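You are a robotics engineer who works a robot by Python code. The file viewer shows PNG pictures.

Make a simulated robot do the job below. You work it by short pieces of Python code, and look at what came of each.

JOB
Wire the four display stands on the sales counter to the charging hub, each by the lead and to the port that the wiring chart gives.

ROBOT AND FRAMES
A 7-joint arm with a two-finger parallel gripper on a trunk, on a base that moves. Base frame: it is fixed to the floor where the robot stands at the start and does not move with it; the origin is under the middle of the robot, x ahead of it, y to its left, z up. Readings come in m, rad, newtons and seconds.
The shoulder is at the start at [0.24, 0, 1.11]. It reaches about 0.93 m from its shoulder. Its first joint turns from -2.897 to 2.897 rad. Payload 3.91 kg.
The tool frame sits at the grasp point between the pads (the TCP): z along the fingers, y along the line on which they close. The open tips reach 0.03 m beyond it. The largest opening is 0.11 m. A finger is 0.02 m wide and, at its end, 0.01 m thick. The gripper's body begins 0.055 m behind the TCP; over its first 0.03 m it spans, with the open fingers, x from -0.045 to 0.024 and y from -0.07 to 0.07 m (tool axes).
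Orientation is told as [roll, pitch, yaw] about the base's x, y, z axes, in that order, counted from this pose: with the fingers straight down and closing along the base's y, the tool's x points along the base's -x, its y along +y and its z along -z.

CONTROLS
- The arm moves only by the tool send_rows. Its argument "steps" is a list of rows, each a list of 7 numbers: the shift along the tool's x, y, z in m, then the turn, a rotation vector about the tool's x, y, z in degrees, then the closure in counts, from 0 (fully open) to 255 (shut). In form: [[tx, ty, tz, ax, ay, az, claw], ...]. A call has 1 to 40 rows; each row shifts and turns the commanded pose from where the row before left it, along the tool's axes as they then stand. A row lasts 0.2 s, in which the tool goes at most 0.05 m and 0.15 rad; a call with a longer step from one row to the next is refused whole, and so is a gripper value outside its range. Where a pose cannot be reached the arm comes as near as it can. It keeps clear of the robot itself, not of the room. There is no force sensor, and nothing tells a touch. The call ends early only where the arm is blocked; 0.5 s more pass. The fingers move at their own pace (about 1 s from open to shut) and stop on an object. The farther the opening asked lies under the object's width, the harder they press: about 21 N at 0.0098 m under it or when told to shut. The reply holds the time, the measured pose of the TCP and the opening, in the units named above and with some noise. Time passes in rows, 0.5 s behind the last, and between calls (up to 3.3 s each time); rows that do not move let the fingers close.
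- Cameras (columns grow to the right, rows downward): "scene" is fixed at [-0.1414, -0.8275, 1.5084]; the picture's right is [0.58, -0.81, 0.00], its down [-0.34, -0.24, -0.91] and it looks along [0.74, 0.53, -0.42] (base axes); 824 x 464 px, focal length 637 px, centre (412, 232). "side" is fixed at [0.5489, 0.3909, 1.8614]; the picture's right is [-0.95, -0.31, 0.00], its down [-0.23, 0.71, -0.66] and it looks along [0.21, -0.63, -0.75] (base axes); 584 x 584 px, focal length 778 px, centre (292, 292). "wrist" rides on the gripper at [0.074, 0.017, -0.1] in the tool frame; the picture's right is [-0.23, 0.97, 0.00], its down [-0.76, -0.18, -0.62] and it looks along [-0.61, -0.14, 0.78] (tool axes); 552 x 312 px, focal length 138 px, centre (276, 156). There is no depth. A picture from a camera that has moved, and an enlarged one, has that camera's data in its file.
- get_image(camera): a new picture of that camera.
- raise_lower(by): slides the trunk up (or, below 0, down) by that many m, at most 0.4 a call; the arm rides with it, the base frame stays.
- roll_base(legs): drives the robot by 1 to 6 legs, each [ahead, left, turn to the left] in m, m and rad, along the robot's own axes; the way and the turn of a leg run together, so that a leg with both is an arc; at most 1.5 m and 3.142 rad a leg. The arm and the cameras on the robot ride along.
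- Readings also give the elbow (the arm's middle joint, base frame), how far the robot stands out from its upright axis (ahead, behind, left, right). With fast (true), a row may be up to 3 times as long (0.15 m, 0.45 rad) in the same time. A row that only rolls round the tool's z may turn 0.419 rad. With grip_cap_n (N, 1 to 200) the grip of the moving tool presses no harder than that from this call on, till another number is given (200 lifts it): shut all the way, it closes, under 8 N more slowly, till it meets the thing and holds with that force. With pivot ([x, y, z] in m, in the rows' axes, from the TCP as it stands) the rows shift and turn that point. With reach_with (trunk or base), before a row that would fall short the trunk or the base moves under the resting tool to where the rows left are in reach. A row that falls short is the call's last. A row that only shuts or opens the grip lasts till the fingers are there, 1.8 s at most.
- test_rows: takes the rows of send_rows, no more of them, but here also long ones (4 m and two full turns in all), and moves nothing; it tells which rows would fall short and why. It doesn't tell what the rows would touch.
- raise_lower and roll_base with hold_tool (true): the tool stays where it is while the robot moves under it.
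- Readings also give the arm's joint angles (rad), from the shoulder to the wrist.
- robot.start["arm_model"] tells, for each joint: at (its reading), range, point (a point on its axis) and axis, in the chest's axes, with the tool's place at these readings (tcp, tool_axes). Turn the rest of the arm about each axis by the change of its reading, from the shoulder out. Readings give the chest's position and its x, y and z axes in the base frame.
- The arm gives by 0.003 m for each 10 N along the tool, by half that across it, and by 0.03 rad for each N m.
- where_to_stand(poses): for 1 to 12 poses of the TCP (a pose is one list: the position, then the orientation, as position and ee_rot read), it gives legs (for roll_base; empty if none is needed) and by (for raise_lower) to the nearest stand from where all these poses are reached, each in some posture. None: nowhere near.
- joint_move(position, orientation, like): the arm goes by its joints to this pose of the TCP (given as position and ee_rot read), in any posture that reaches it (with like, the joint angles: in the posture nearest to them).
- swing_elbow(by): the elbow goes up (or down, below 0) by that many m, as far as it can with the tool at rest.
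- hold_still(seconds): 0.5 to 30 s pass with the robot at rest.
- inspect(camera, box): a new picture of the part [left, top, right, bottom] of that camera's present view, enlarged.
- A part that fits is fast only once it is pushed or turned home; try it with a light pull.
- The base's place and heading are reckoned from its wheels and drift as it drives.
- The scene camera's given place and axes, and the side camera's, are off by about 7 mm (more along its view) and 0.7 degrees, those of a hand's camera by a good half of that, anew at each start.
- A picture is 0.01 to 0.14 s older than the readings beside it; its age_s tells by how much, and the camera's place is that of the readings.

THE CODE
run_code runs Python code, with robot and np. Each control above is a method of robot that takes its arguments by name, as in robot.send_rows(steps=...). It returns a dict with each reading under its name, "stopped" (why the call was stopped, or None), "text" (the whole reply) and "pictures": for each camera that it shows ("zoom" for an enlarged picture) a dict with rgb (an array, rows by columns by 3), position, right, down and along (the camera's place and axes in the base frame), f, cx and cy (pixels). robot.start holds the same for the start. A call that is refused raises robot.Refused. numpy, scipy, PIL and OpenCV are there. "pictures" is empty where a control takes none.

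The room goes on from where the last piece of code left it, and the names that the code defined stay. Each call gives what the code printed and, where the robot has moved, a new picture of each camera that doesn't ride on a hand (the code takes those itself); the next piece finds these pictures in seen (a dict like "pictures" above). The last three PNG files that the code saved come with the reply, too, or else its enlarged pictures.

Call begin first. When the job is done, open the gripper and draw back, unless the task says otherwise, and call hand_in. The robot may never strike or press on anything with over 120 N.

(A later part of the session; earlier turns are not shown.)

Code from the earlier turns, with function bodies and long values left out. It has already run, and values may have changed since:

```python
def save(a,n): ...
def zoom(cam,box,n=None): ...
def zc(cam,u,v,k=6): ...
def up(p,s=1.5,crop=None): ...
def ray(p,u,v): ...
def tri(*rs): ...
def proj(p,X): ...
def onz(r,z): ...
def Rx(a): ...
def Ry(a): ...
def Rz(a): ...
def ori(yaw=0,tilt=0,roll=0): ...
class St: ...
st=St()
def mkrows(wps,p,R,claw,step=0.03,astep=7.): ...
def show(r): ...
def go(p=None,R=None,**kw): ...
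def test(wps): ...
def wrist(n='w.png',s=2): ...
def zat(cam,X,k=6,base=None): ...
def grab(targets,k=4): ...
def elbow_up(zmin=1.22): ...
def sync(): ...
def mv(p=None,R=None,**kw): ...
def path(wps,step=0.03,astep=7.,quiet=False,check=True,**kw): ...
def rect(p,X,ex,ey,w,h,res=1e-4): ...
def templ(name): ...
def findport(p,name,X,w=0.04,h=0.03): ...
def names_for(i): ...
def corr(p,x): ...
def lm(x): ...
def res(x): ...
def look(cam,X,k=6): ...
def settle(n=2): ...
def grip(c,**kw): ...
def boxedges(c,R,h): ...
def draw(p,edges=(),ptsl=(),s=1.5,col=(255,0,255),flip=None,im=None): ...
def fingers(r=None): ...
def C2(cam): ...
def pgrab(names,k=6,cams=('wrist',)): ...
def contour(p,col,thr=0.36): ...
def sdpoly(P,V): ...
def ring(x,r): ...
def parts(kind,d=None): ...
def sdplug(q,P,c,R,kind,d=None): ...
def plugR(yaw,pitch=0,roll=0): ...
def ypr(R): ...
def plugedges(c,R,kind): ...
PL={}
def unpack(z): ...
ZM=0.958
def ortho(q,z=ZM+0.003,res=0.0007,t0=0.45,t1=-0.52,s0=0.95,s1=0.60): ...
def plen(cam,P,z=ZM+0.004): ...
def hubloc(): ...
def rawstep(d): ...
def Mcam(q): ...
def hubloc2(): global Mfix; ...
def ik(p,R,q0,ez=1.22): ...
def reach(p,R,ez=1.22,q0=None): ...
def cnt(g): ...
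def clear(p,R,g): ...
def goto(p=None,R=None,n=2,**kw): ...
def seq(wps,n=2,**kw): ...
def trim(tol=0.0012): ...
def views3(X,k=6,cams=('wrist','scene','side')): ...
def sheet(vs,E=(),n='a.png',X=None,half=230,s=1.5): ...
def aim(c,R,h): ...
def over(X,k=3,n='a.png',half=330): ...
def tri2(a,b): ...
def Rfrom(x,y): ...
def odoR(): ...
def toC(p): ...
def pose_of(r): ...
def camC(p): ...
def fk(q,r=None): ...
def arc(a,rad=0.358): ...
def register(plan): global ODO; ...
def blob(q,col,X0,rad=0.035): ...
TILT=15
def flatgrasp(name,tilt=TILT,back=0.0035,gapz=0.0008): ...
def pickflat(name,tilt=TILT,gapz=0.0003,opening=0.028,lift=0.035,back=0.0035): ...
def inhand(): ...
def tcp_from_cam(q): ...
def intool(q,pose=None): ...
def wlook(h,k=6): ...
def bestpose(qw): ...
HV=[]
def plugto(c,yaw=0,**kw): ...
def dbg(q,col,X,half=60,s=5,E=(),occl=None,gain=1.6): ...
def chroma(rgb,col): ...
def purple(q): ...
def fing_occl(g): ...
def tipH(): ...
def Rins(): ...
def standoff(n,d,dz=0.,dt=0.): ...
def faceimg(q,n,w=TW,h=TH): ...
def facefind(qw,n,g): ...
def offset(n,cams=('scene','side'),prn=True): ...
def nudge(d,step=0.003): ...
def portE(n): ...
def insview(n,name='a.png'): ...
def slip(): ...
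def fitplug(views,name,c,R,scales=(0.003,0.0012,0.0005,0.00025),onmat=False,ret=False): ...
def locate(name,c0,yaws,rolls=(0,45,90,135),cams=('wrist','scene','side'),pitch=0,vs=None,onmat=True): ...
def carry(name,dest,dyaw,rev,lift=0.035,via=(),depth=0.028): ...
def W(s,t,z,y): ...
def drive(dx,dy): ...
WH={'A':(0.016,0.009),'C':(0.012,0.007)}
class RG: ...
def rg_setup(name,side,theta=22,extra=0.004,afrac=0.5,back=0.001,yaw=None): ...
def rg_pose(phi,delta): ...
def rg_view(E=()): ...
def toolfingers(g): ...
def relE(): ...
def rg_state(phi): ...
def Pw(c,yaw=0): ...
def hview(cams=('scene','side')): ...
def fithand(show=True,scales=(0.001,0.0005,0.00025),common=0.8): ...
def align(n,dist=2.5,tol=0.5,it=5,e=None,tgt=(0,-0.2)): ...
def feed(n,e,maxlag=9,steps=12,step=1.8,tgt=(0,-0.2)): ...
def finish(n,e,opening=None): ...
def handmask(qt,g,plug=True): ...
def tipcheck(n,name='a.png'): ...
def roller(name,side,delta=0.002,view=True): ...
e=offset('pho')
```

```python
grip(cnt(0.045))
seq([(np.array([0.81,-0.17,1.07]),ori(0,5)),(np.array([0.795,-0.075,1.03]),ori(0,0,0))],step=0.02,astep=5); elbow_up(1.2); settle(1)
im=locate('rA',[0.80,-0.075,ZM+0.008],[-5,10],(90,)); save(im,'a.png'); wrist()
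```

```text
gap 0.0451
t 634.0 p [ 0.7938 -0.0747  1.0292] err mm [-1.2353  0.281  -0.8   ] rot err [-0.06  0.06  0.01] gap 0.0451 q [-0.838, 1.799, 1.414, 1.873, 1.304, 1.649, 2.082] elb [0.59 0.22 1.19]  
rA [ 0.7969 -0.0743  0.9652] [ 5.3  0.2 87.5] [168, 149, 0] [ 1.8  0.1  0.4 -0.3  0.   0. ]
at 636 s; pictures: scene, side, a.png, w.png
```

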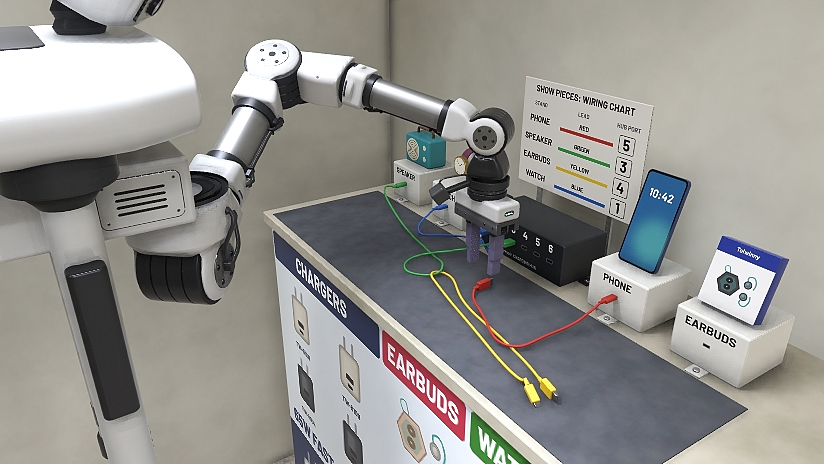

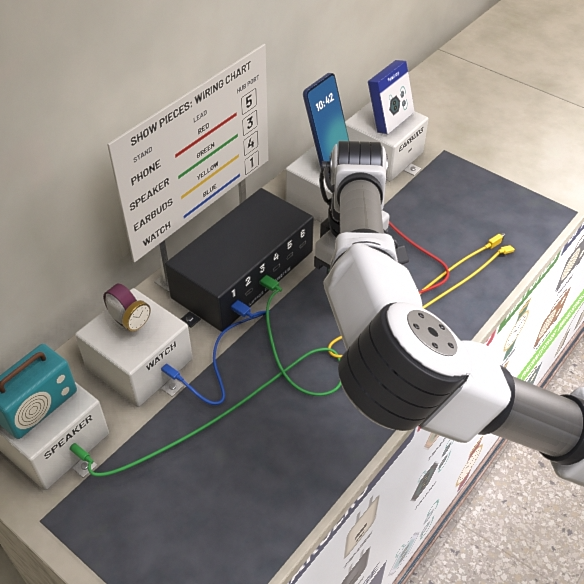

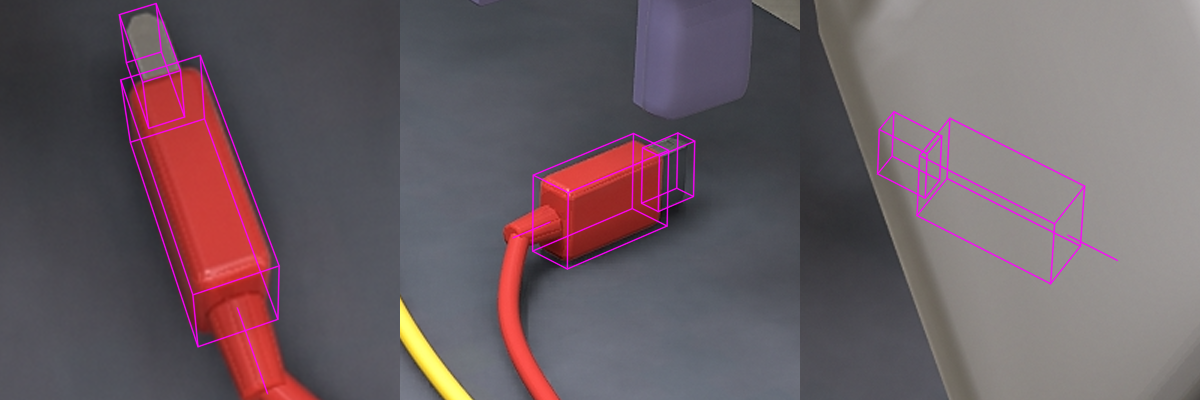

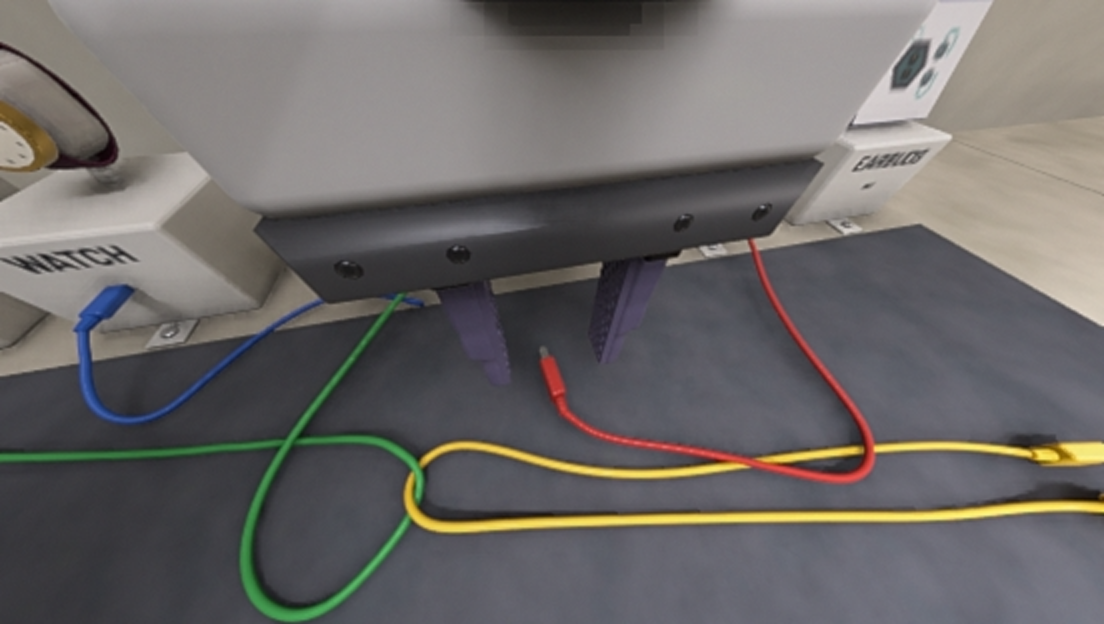

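```python
def roller2(name,side,theta=20,delta=0.0025,off=0.0):
    "roll an upright plug flat under the leaning end face of the shut fingers; side=+1: to its left"
    c,Rp=PL[name]; y,_,ro=ypr(Rp); lean=max(((90-ro) if ro>0 else (-90-ro))*side,0)
    if lean<5: lean=0
    w,h_=WH[name[1]]; u=Rz(y)[:,1]*side; ez=np.array([0,0,1.]); R=ori(y,0,-theta*side); th=np.radians(theta)
    def ax(f): f=np.radians(f); return np.sin(f)*u+np.cos(f)*ez,-np.cos(f)*u+np.sin(f)*ez
    e1,e2=ax(lean); piv=c-e1*w/2-e2*h_/2; piv[2]=ZM
    along=np.cos(th)*u-np.sin(th)*ez
    def P(f,d):
        e1,e2=ax(f); K=piv+e1*w if f<theta else piv+e1*w+e2*h_
        E=K-along*(h_/2 if f<theta else -h_/2)+along*off
        return E-d*ez-R@[0,0,0.03]
    grip(255); goto(P(lean,0)+[0,0,0.015],R,step=0.012,astep=5); elbow_up(1.2); trim(0.0008)
    goto(P(lean,delta),R,step=0.004)
    ims=[sheet(views3(c),(),None,X=c,half=200)]
    fs=np.linspace(lean,90,11)[1:]
    seq([(P(f,delta*(1 if f<65 else 0.6)),R) for f in fs],step=0.004)
    c2=piv+u*w/2+ez*h_/2
    ims.append(sheet(views3(c2),(),None,X=c2,half=200))
    goto(st.p+[0,0,0.008],step=0.002,quiet=True); goto(st.p+[0,0,0.03],step=0.012,quiet=True); grip(cnt(0.045))
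    ims.append(sheet(views3(c2),(),None,X=c2,half=200)); save(np.vstack(ims),'a.png'); return c2
c2=roller2('rA',+1)
```

```text
gap 0.0
t 638.0 p [ 0.7933 -0.064   1.0172] err mm [-2.6487 -0.1239 -1.5299] rot err [-0.01  0.11  0.42] gap 0.0 q [-1.033, 1.805, 1.47, 1.925, 1.122, 1.29, 2.166] elb [0.54 0.26 1.2 ]  
t 639.8 p [ 0.7963 -0.0634  1.0183] err mm [ 0.332   0.4805 -0.4299] rot err [ 0.06  0.06 -0.15] gap 0.0 q [-1.019, 2.133, 1.712, 1.916, 0.803, 1.021, 2.386] elb [0.52 0.23 1.3 ]  
t 641.3 p [ 0.7968 -0.063   1.0021] err mm [0.821  0.8816 0.8701] rot err [ 0.07 -0.05 -0.15] gap 0.0 q [-1.026, 1.991, 1.646, 1.925, 0.962, 1.091, 2.292] elb [0.53 0.25 1.25]  
t 643.8 p [ 0.7965 -0.0375  0.9921] err mm [ 2.774   1.9965 -0.0517] rot err [ 0.06  0.06 -0.15] gap 0.0 q [-1.08, 1.861, 1.58, 1.929, 1.073, 1.192, 2.278] elb [0.52 0.27 1.22]  
gap 0.0447
at 647 s; pictures: scene, side, a.png
```

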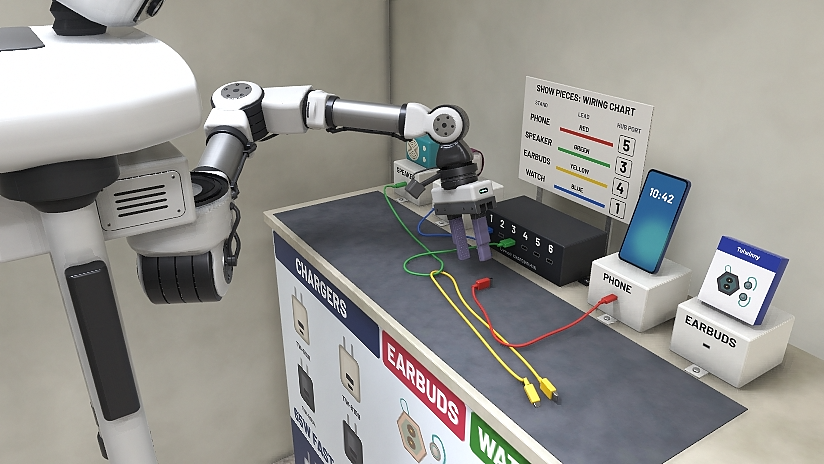

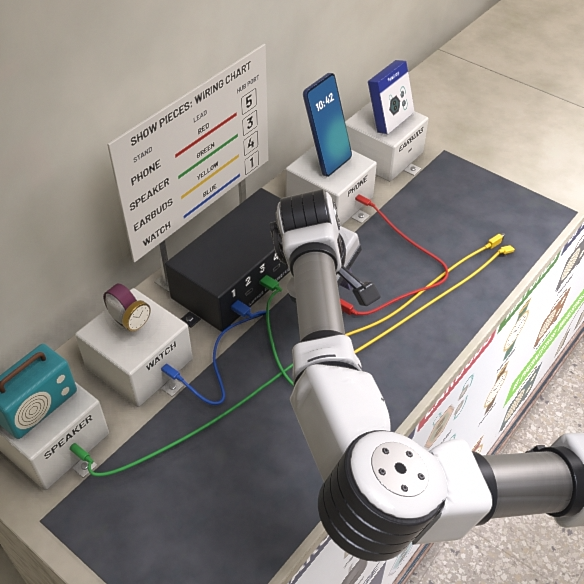

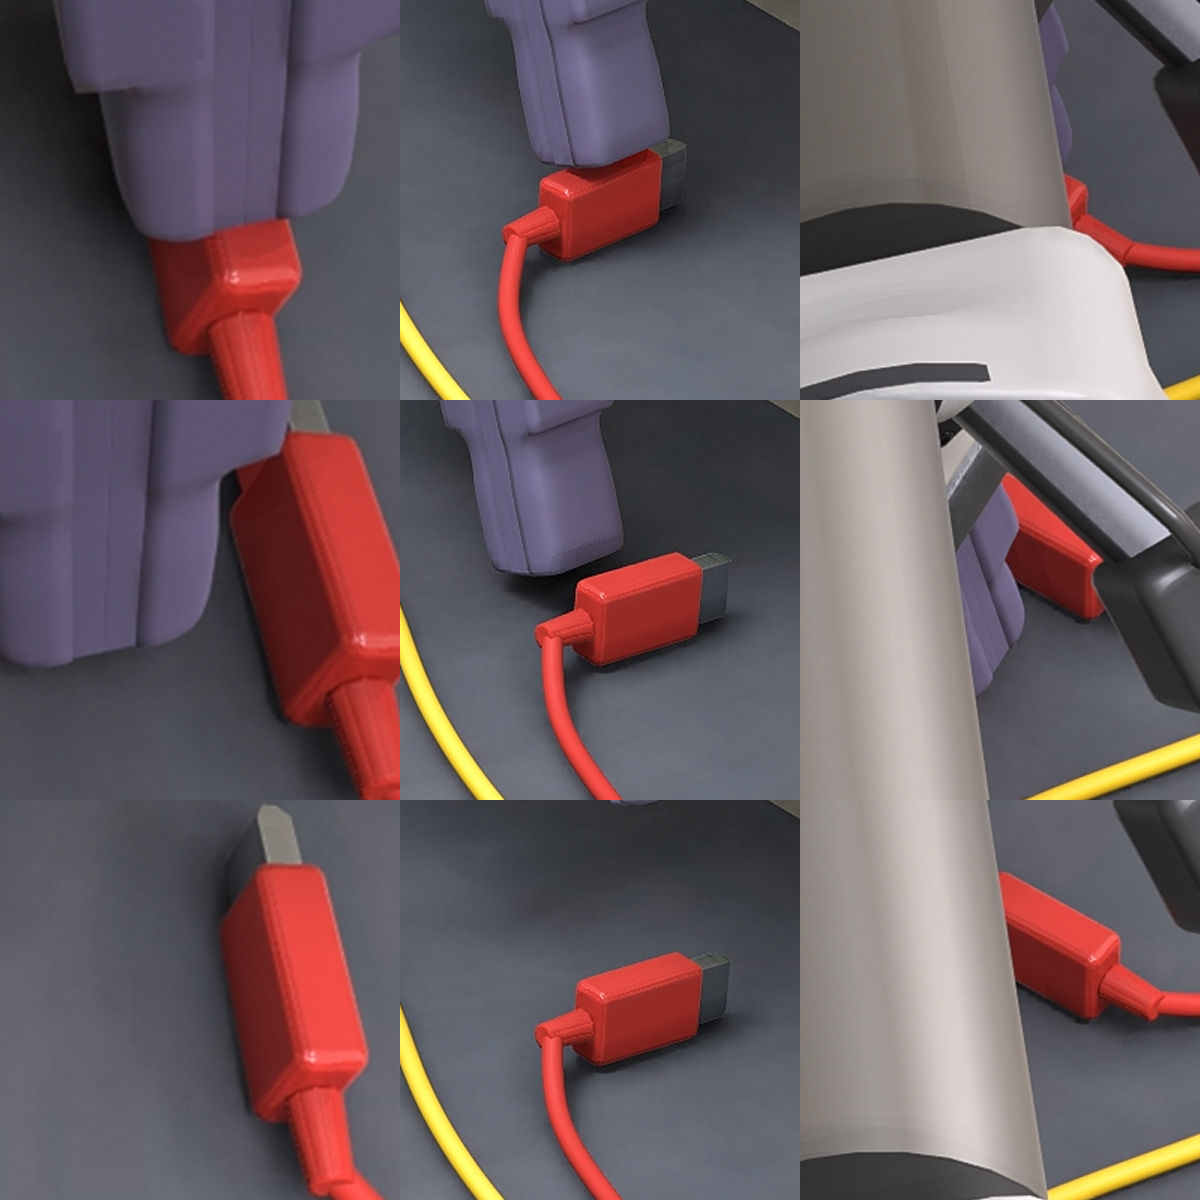

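```python
def roller2(name,side,theta=20,give=0.0025,off=0.0,fend=90):
    "roll an upright plug flat under the leaning end face of the shut fingers; side=+1: to its left"
    c,Rp=PL[name]; y,_,ro=ypr(Rp); lean=max(((90-ro) if ro>0 else (-90-ro))*side,0)
    if lean<5: lean=0
    w,h_=WH[name[1]]; u=Rz(y)[:,1]*side; ez=np.array([0,0,1.]); R=ori(y,0,-theta*side); th=np.radians(theta)
    def ax(f): f=np.radians(f); return np.sin(f)*u+np.cos(f)*ez,-np.cos(f)*u+np.sin(f)*ez
    e1,e2=ax(lean); piv=c-e1*w/2-e2*h_/2; piv[2]=ZM
    along=np.cos(th)*u-np.sin(th)*ez
    def P(f,d):
        e1,e2=ax(f); K=piv+e1*w if f<theta else piv+e1*w+e2*h_
        E=K-along*(h_/2 if f<theta else -h_/2)+along*off
        return E-d*ez-R@[0,0,0.03]
    grip(255); goto(P(lean,0)+[0,0,0.012],R,step=0.012,astep=5); elbow_up(1.2); trim(0.0008)
    delta=0.003
    for k in range(4):
        goto(P(lean,delta),R,step=0.004); g=pose_of(st.last)[0][2]-st.p[2]
        if g>give-0.0005 or delta>=0.006: break
        delta=min(0.006,delta+max(0.001,give-max(g,0.0005)))
    print('delta',delta)
    ims=[sheet(views3(c),(),None,X=c,half=150)]
    fs=np.linspace(lean,fend,11)[1:]; c2=piv+u*w/2+ez*h_/2
    seq([(P(f,delta),R) for f in fs[:4]],step=0.004); ims.append(sheet(views3(c2),(),None,X=c2,half=150))
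    seq([(P(f,delta*(1 if f<65 else 0.7)),R) for f in fs[4:]],step=0.004)
    ims.append(sheet(views3(c2),(),None,X=c2,half=150))
    goto(st.p+[0,0,0.010],step=0.002,quiet=True); goto(st.p+[0,0,0.03],step=0.012,quiet=True); grip(cnt(0.045))
    ims.append(sheet(views3(c2),(),None,X=c2,half=150)); save(np.vstack(ims),'a.png'); return c2
im=locate('rA',[0.797,-0.076,ZM+0.008],[0],(90,)); save(im,'b.png')
c2=roller2('rA',+1)
```

```text
rA [ 0.7959 -0.0731  0.9659] [ 1.1 -2.  88. ] [176, 158, 137] [-1.   0.5  0.1  0.  -0.7  0.4]
gap 0.0002
t 649.3 p [ 0.7979 -0.0622  1.0152] err mm [ 2.1835  0.2997 -0.5299] rot err [-0.06  0.11  0.19] gap 0.0002 q [-1.025, 1.874, 1.531, 1.897, 1.04, 1.246, 2.3] elb [0.54 0.26 1.22]  
t 650.1 p [ 0.7955 -0.0622  1.0153] err mm [-0.1928  0.3546 -0.4299] rot err [ 0.46 -0.11 -0.38] gap 0.0002 q [-1.028, 1.878, 1.529, 1.906, 1.044, 1.246, 2.302] elb [0.54 0.26 1.22]  
t 651.4 p [ 0.7958 -0.0624  1.0014] err mm [0.1011 0.1459 0.6701] rot err [ 0.41 -0.11 -0.27] gap 0.0002 q [-1.025, 1.859, 1.553, 1.915, 1.068, 1.227, 2.3] elb [0.54 0.26 1.21]  
t 652.1 p [ 0.7957 -0.0624  1.0014] err mm [0.0077 0.1101 2.5   ] rot err [ 0.41 -0.11 -0.15] gap 0.0002 q [-1.025, 1.861, 1.553, 1.916, 1.07, 1.225, 2.297] elb [0.54 0.26 1.21]  
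delta 0.004829869268542614
t 653.4 p [ 0.7942 -0.0523  1.0016] err mm [-1.3094 -0.3424  3.5438] rot err [ 0.18 -0.23 -0.27] gap 0.0002 q [-1.051, 1.85, 1.55, 1.916, 1.068, 1.232, 2.321] elb [0.53 0.27 1.21]  
t 655.2 p [ 0.7956 -0.0375  0.9911] err mm [0.3668 0.5635 0.8292] rot err [ 0.18 -0.23 -0.27] gap 0.0002 q [-1.073, 1.847, 1.571, 1.915, 1.068, 1.223, 2.358] elb [0.53 0.27 1.21]  
gap 0.0447
at 659 s; pictures: scene, side, b.png, a.png
```

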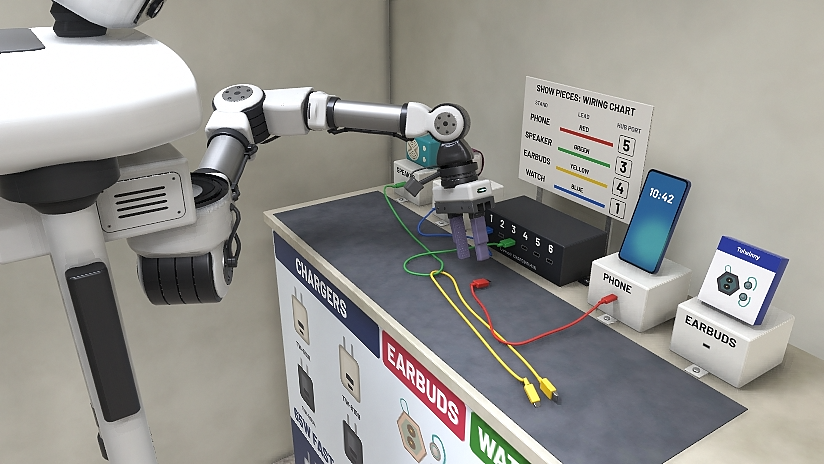

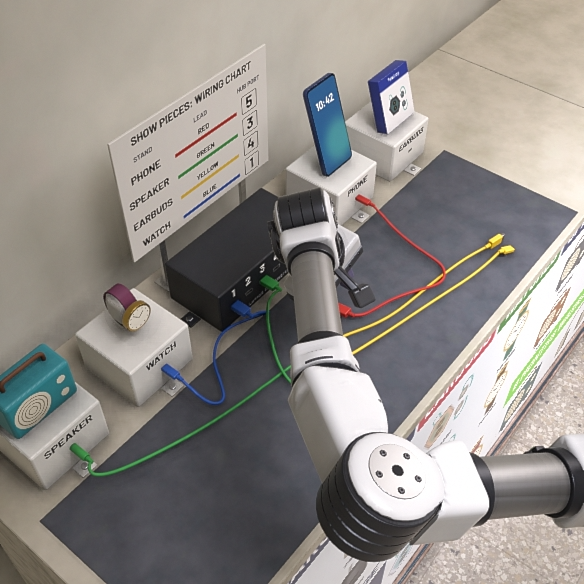

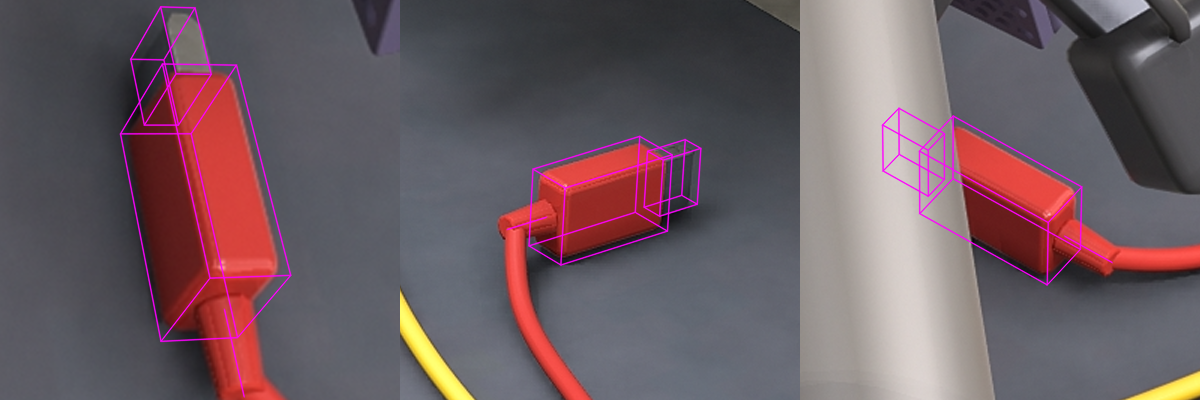

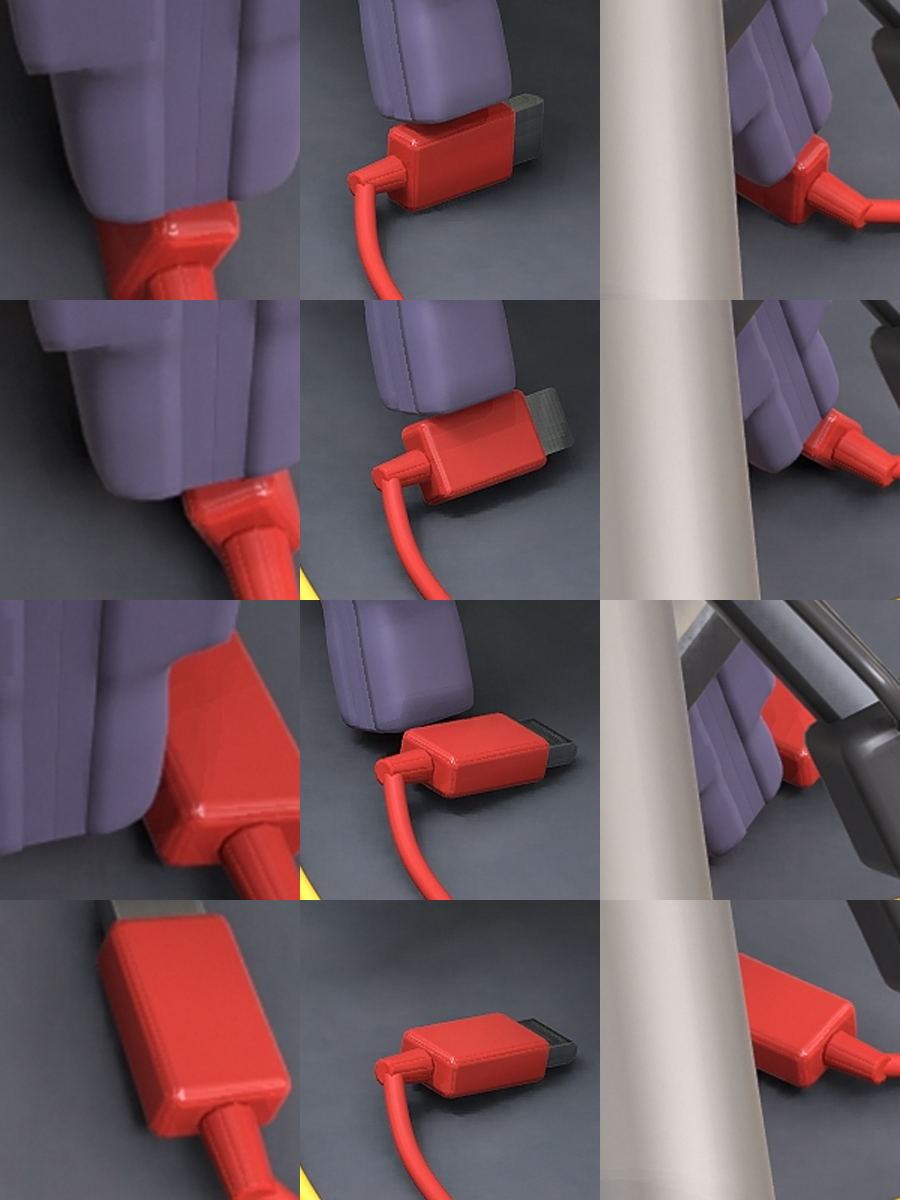

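```python
goto(np.array([0.785,-0.068,1.03]),ori(-5,TILT,0),astep=5); elbow_up(1.2); settle(1)
im0=locate('rA',[0.795,-0.068,ZM+0.0045],[-5],(0,))
assert abs(ypr(PL['rA'][1])[2])<12
im=pickflat('rA',opening=0.027,gapz=0.0); save(np.vstack([im0,im]),'b.png')
HV.clear(); hview()
plugto([0.82,-0.085,1.015],-32,quiet=True); elbow_up(1.2); hview()
plugto([0.82,-0.085,1.02],20,quiet=True); hview()
plugto([0.835,-0.081,1.0],0,quiet=True); hview()
fithand()
```

```text
t 660.5 p [ 0.7841 -0.0677  1.0308] err mm [-0.878  0.3    0.8  ] rot err [ 0.02 -0.36 -0.36] gap 0.0447 q [-0.983, 1.892, 1.428, 2.1, 1.457, 1.395, 2.08] elb [0.55 0.25 1.23]  
rA [ 0.7969 -0.0666  0.964 ] [ 2.1 -8.9 -0.9] [181, 154, 26] [-0.1  0.7  0.2 -0.  -0.6  0.2]
gap 0.0267
t 662.7 p [ 0.789  -0.0652  1.0005] err mm [-0.004   1.6568 -1.066 ] rot err [ 0.01 -0.3  -0.15] gap 0.0267 q [-0.96, 1.881, 1.503, 2.108, 1.52, 1.37, 1.93] elb [0.55 0.24 1.23]  
t 663.4 p [ 0.789  -0.0663  1.0022] err mm [0.0729 0.6156 0.634 ] rot err [ 0.28 -0.   -0.25] gap 0.0267 q [-0.951, 1.885, 1.503, 2.1, 1.51, 1.377, 1.936] elb [0.56 0.24 1.23]  
t 664.5 p [ 0.7891 -0.0674  0.9907] err mm [ 0.1856 -0.519   1.134 ] rot err [ 0.39  0.   -0.34] gap 0.0267 q [-0.946, 1.874, 1.525, 2.107, 1.534, 1.365, 1.923] elb [0.56 0.24 1.22]  
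gap 0.0151
t 666.8 p [ 0.7886 -0.0664  1.0268] err mm [-0.3941  0.4371  2.234 ] rot err [ 0.28 -0.   -0.25] gap 0.0151 q [-0.958, 1.911, 1.452, 2.084, 1.461, 1.407, 1.953] elb [0.55 0.24 1.24]  
h mm [-0.29  0.08 29.2 ] ypr [ 0.39 -9.27 -0.91] sd [0.19 0.08 0.36] true-reading [-0.66 -0.15  0.47] shifts [-0.2  0.   0.  -0.  -0.1  1.1 -0.  -0.   0.5 -0.2 -0.7 -0.5 -0.3 -0.3  0.   0. ] [189, 189, 66, 0, 89, 0, 70, 33, 64, 0]
at 672 s; pictures: scene, side, b.png, a.png
```

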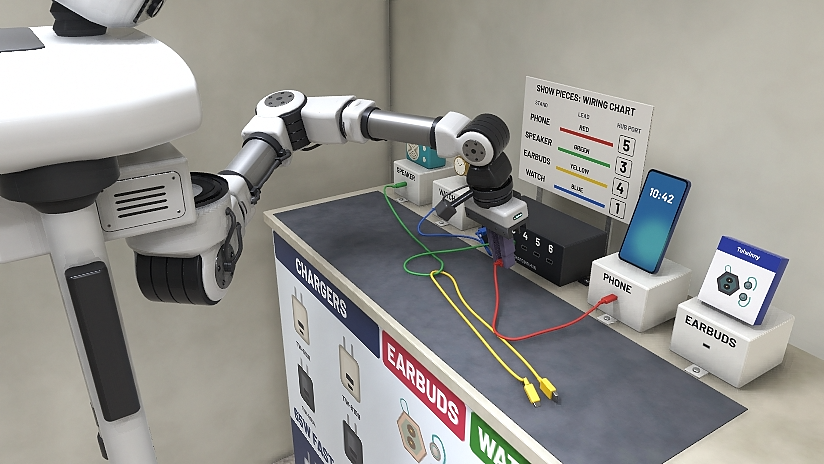

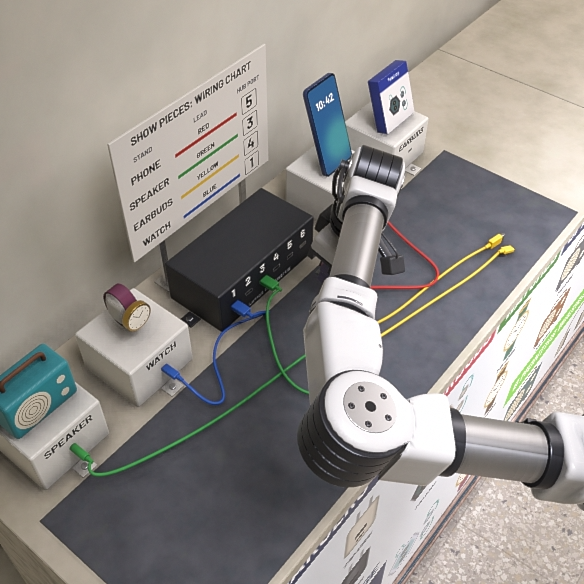

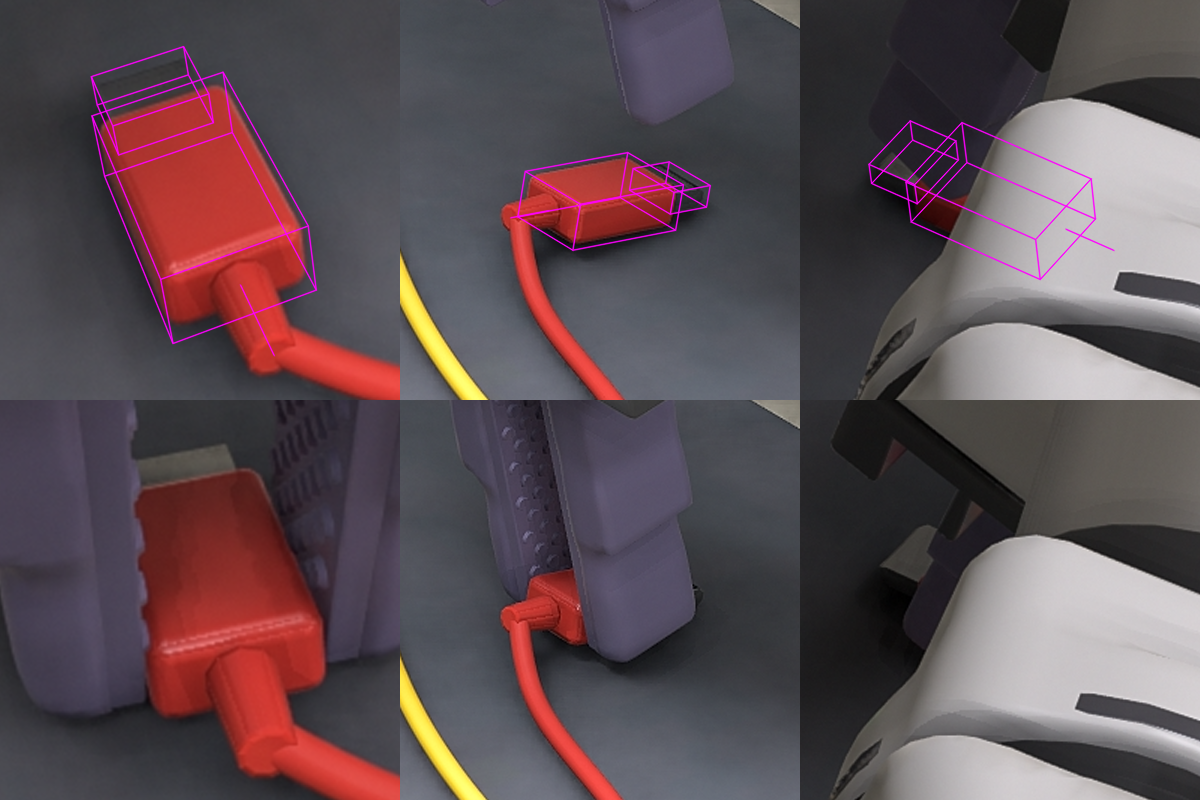

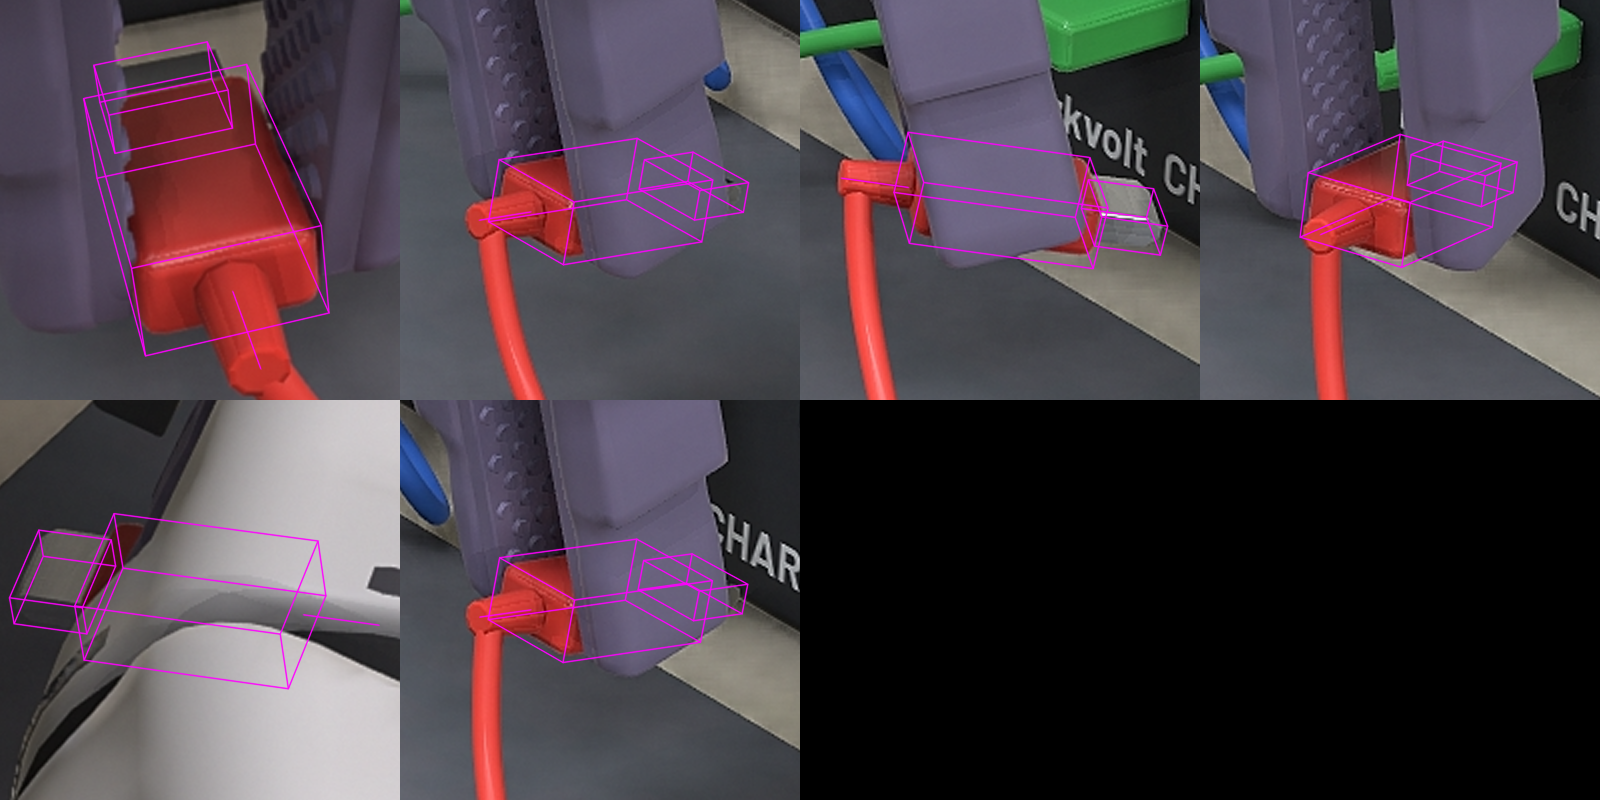

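```python
goto(*standoff('h5',0.025),astep=5); elbow_up(1.2); goto(*standoff('h5',0.012),step=0.008); trim(); e=offset('h5'); e=align('h5',e=e); insview('h5')
```

```text
t 672.6 p [ 0.8507 -0.0829  1.0245] err mm [ 0.8613 -1.247   2.2673] rot err [ 0.11 -0.31 -0.41] gap 0.0151 q [-0.869, 1.854, 1.485, 1.99, 1.672, 1.358, 1.969] elb [0.58 0.22 1.21]  
t 673.6 p [ 0.8625 -0.0843  1.0237] err mm [-0.2732 -2.678   1.4673] rot err [ 0.11 -0.2  -0.29] gap 0.0151 q [-0.848, 1.85, 1.496, 1.944, 1.672, 1.353, 1.995] elb [0.58 0.22 1.21]  
t 674.3 p [ 0.8641 -0.0819  1.0228] err mm [ 1.2679 -0.2687  0.5673] rot err [ 0.11 -0.2   0.22] gap 0.0151 q [-0.85, 1.85, 1.496, 1.944, 1.672, 1.354, 1.99] elb [0.58 0.23 1.21]  
tip-socket [-12.18  -0.04   1.53] ncc 0.95 vs reading [-0.9   0.28  0.55] cam shifts [-0.23 -0.25 -0.1  -0.25] [70, 44] plug ypr [ 0.9  0.1 -0.9]
tip-socket [-3.32 -0.15 -0.79] ncc 0.96 vs reading [-0.63 -0.2   1.  ] cam shifts [-0.29 -0.15 -0.14 -0.24] [68, 44] plug ypr [ 0.9  0.1 -0.8]
tip-socket [-3.38 -0.14 -0.75] ncc 0.96 vs reading [-0.68 -0.26  0.94] cam shifts [-0.27 -0.19 -0.13 -0.23] [69, 47] plug ypr [ 0.9  0.1 -0.8]
tip-socket [-4.13  0.37 -0.79] ncc 0.95 vs reading [-1.01  0.1   1.24] cam shifts [-0.33 -0.2  -0.1  -0.22] [70, 46] plug ypr [ 0.9  0.2 -0.9]
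tip-socket [-3.24 -0.39 -0.67] ncc 0.96 vs reading [0.02 0.84 0.3 ] cam shifts [-0.12 -0.2  -0.13 -0.23] [71, 55] plug ypr [ 1.   0.1 -0.9]
at 678 s; pictures: scene, side, a.png
```

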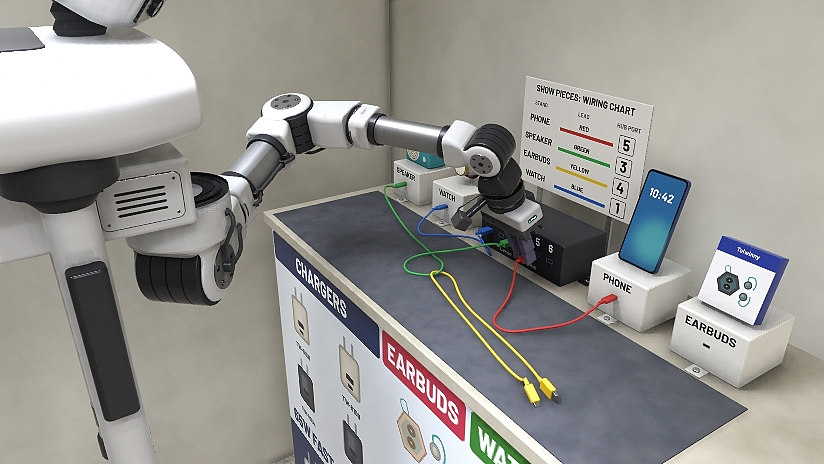

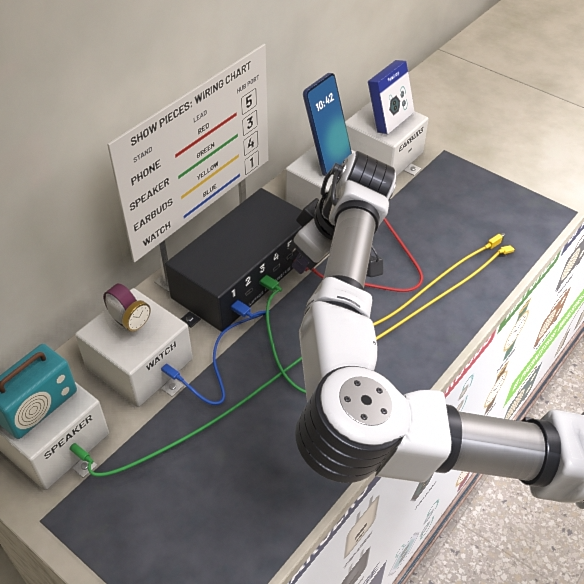

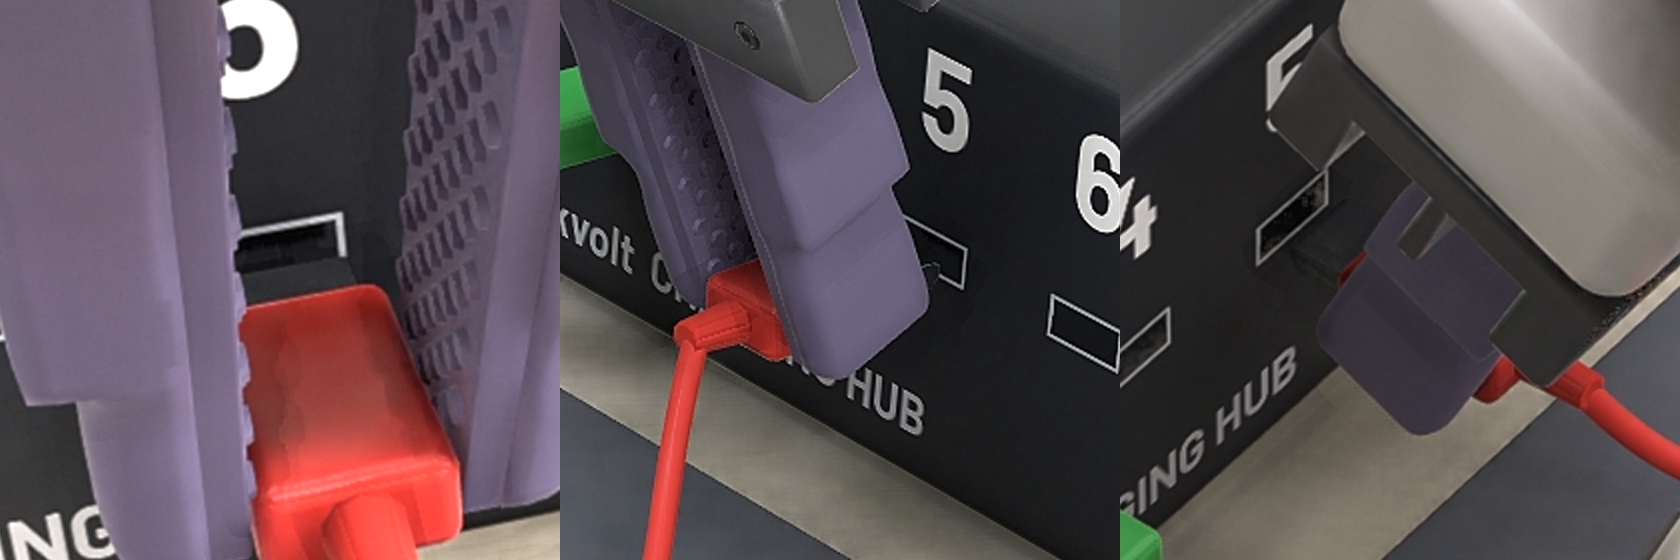

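```python
e=feed('h5',e); insview('h5')
```

```text
aim -1.4 slip 0.03 tip-socket [-0.96  0.06 -0.56] ncc 0.96 vs reading [-0.3  -0.6  -0.28] cam shifts [-0.15 -0.13 -0.18 -0.29] [66, 47] plug ypr [ 0.9  0.1 -0.9]
aim 0.4 slip 0.09 tip-socket [ 0.97  0.1  -0.83] ncc 0.97 vs reading [-1.05 -0.07 -0.16] cam shifts [-0.23 -0.2  -0.15 -0.25] [66, 46] plug ypr [ 0.9  0.1 -0.9]
aim 2.2 slip 0.14 tip-socket [ 2.12 -0.04 -0.75] ncc 0.96 vs reading [-0.57 -0.67  0.39] cam shifts [-0.19 -0.21 -0.15 -0.26] [65, 47] plug ypr [ 0.9 -0.2 -0.9]
aim 4.0 slip 0.14 tip-socket [ 3.39  0.34 -0.74] ncc 0.97 vs reading [-0.21 -0.38  0.18] cam shifts [-0.17 -0.16 -0.2  -0.22] [62, 49] plug ypr [ 0.6 -0.6 -1.1]
aim 5.8 slip 0.13 tip-socket [ 4.34  0.11 -0.74] ncc 0.97 vs reading [-0.98 -0.24  0.13] cam shifts [-0.23 -0.16 -0.13 -0.18] [65, 50] plug ypr [ 0.7 -0.6 -0.9]
aim 7.6 slip 0.14 tip-socket [ 4.86  0.06 -0.79] ncc 0.97 vs reading [-0.39 -0.1  -0.36] cam shifts [-0.16 -0.23 -0.25 -0.3 ] [65, 53] plug ypr [ 0.9 -0.9 -0.8]
aim 9.4 slip 0.26 tip-socket [ 8.1  -0.33 -0.79] ncc 0.97 vs reading [-1.06 -0.62  0.67] cam shifts [-0.31 -0.15 -0.15 -0.17] [65, 53] plug ypr [ 0.9 -1.  -0.7]
aim 11.2 slip 0.37 tip-socket [ 9.96 -0.34 -0.85] ncc 0.97 vs reading [-0.52 -0.47  0.07] cam shifts [-0.21 -0.23 -0.26 -0.31] [68, 56] plug ypr [ 0.9 -1.  -0.7]
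home
at 685 s; pictures: scene, side, a.png
```

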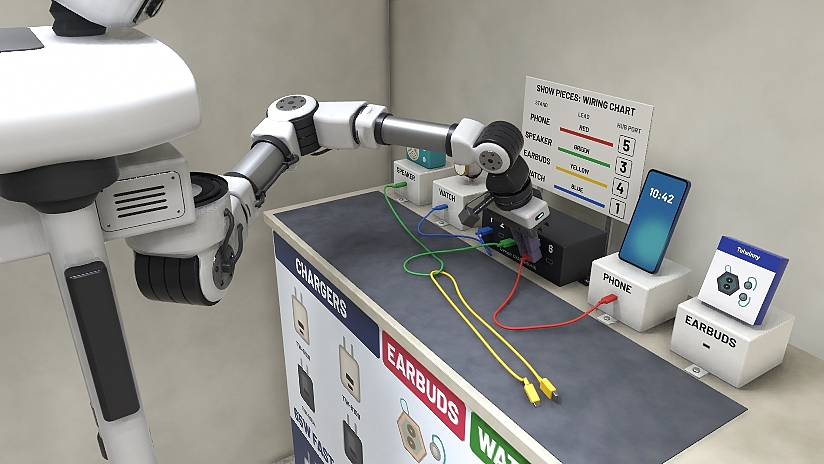

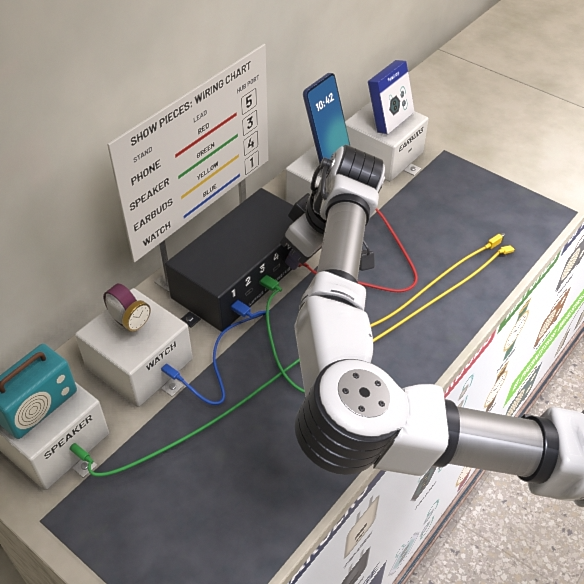

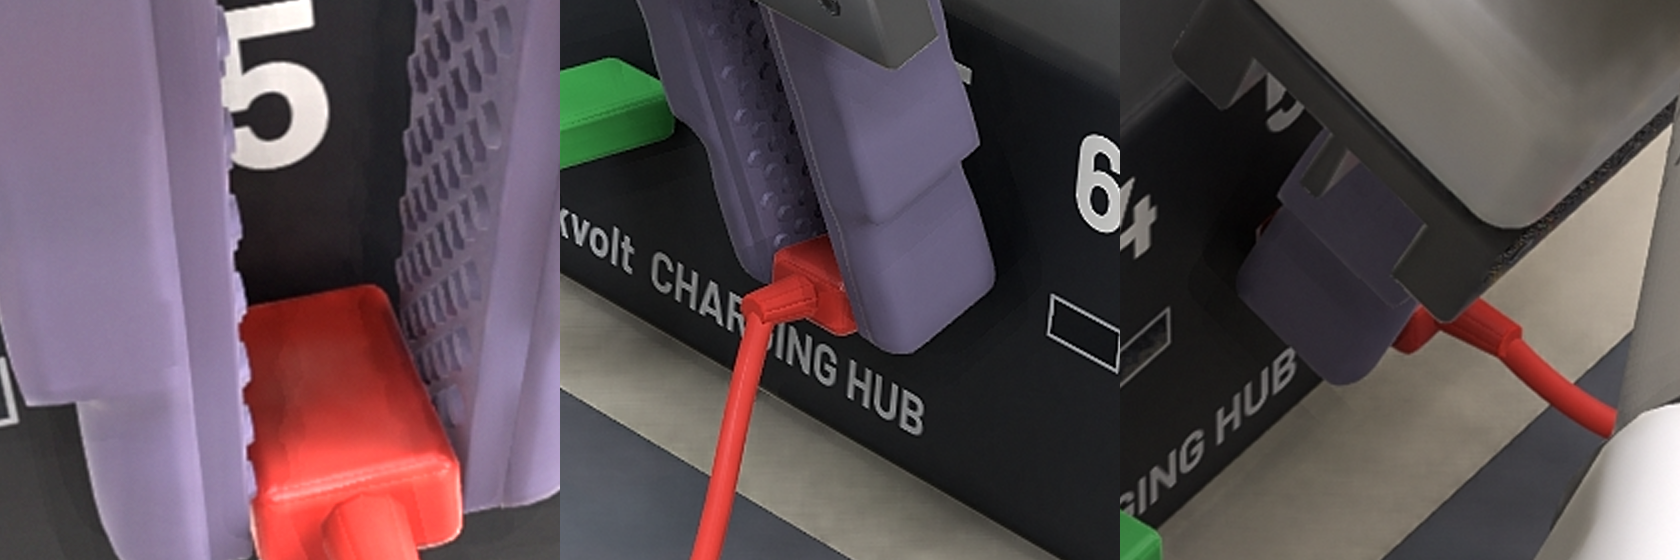

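```python
finish('h5',e); goto(st.p+[-0.03,0,0.03],quiet=True); insview('h5'); wrist()
```

```text
aim 15.0 slip 0.35 tip-socket [10.16 -0.38 -0.74] ncc 0.95 vs reading [-1.24 -0.38 -0.31] cam shifts [-0.31 -0.08 -0.2  -0.13] [67, 57] plug ypr [ 0.8 -1.5 -0.8]
aim 12.0 slip 0.33 tip-socket [10.16 -0.39 -0.65] ncc 0.97 vs reading [-1.34 -0.73 -0.51] cam shifts [-0.29 -0.06 -0.18 -0.16] [71, 55] plug ypr [ 0.7 -0.8 -0.9]
aim 8.0 slip 0.31 tip-socket [10.04 -0.38 -0.67] ncc 0.98 vs reading [-0.73 -0.33 -0.74] cam shifts [-0.21 -0.16 -0.27 -0.23] [67, 49] plug ypr [ 0.7 -0.3 -1. ]
aim 10.0 slip 0.32 tip-socket [10.12 -0.38 -0.79] ncc 0.97 vs reading [-0.8  -0.04  0.38] cam shifts [-0.27 -0.21 -0.21 -0.23] [67, 51] plug ypr [ 0.7 -0.5 -1. ]
gap 0.0212
t 691.6 p [ 0.8712 -0.0804  1.0492] err mm [-0.7612  0.9678 -0.1078] rot err [ 0.11 -0.2  -0.06] gap 0.0212 q [-0.84, 1.861, 1.454, 1.892, 1.639, 1.388, 2.037] elb [0.59 0.22 1.22]
at 693 s; pictures: scene, side, a.png, w.png
```

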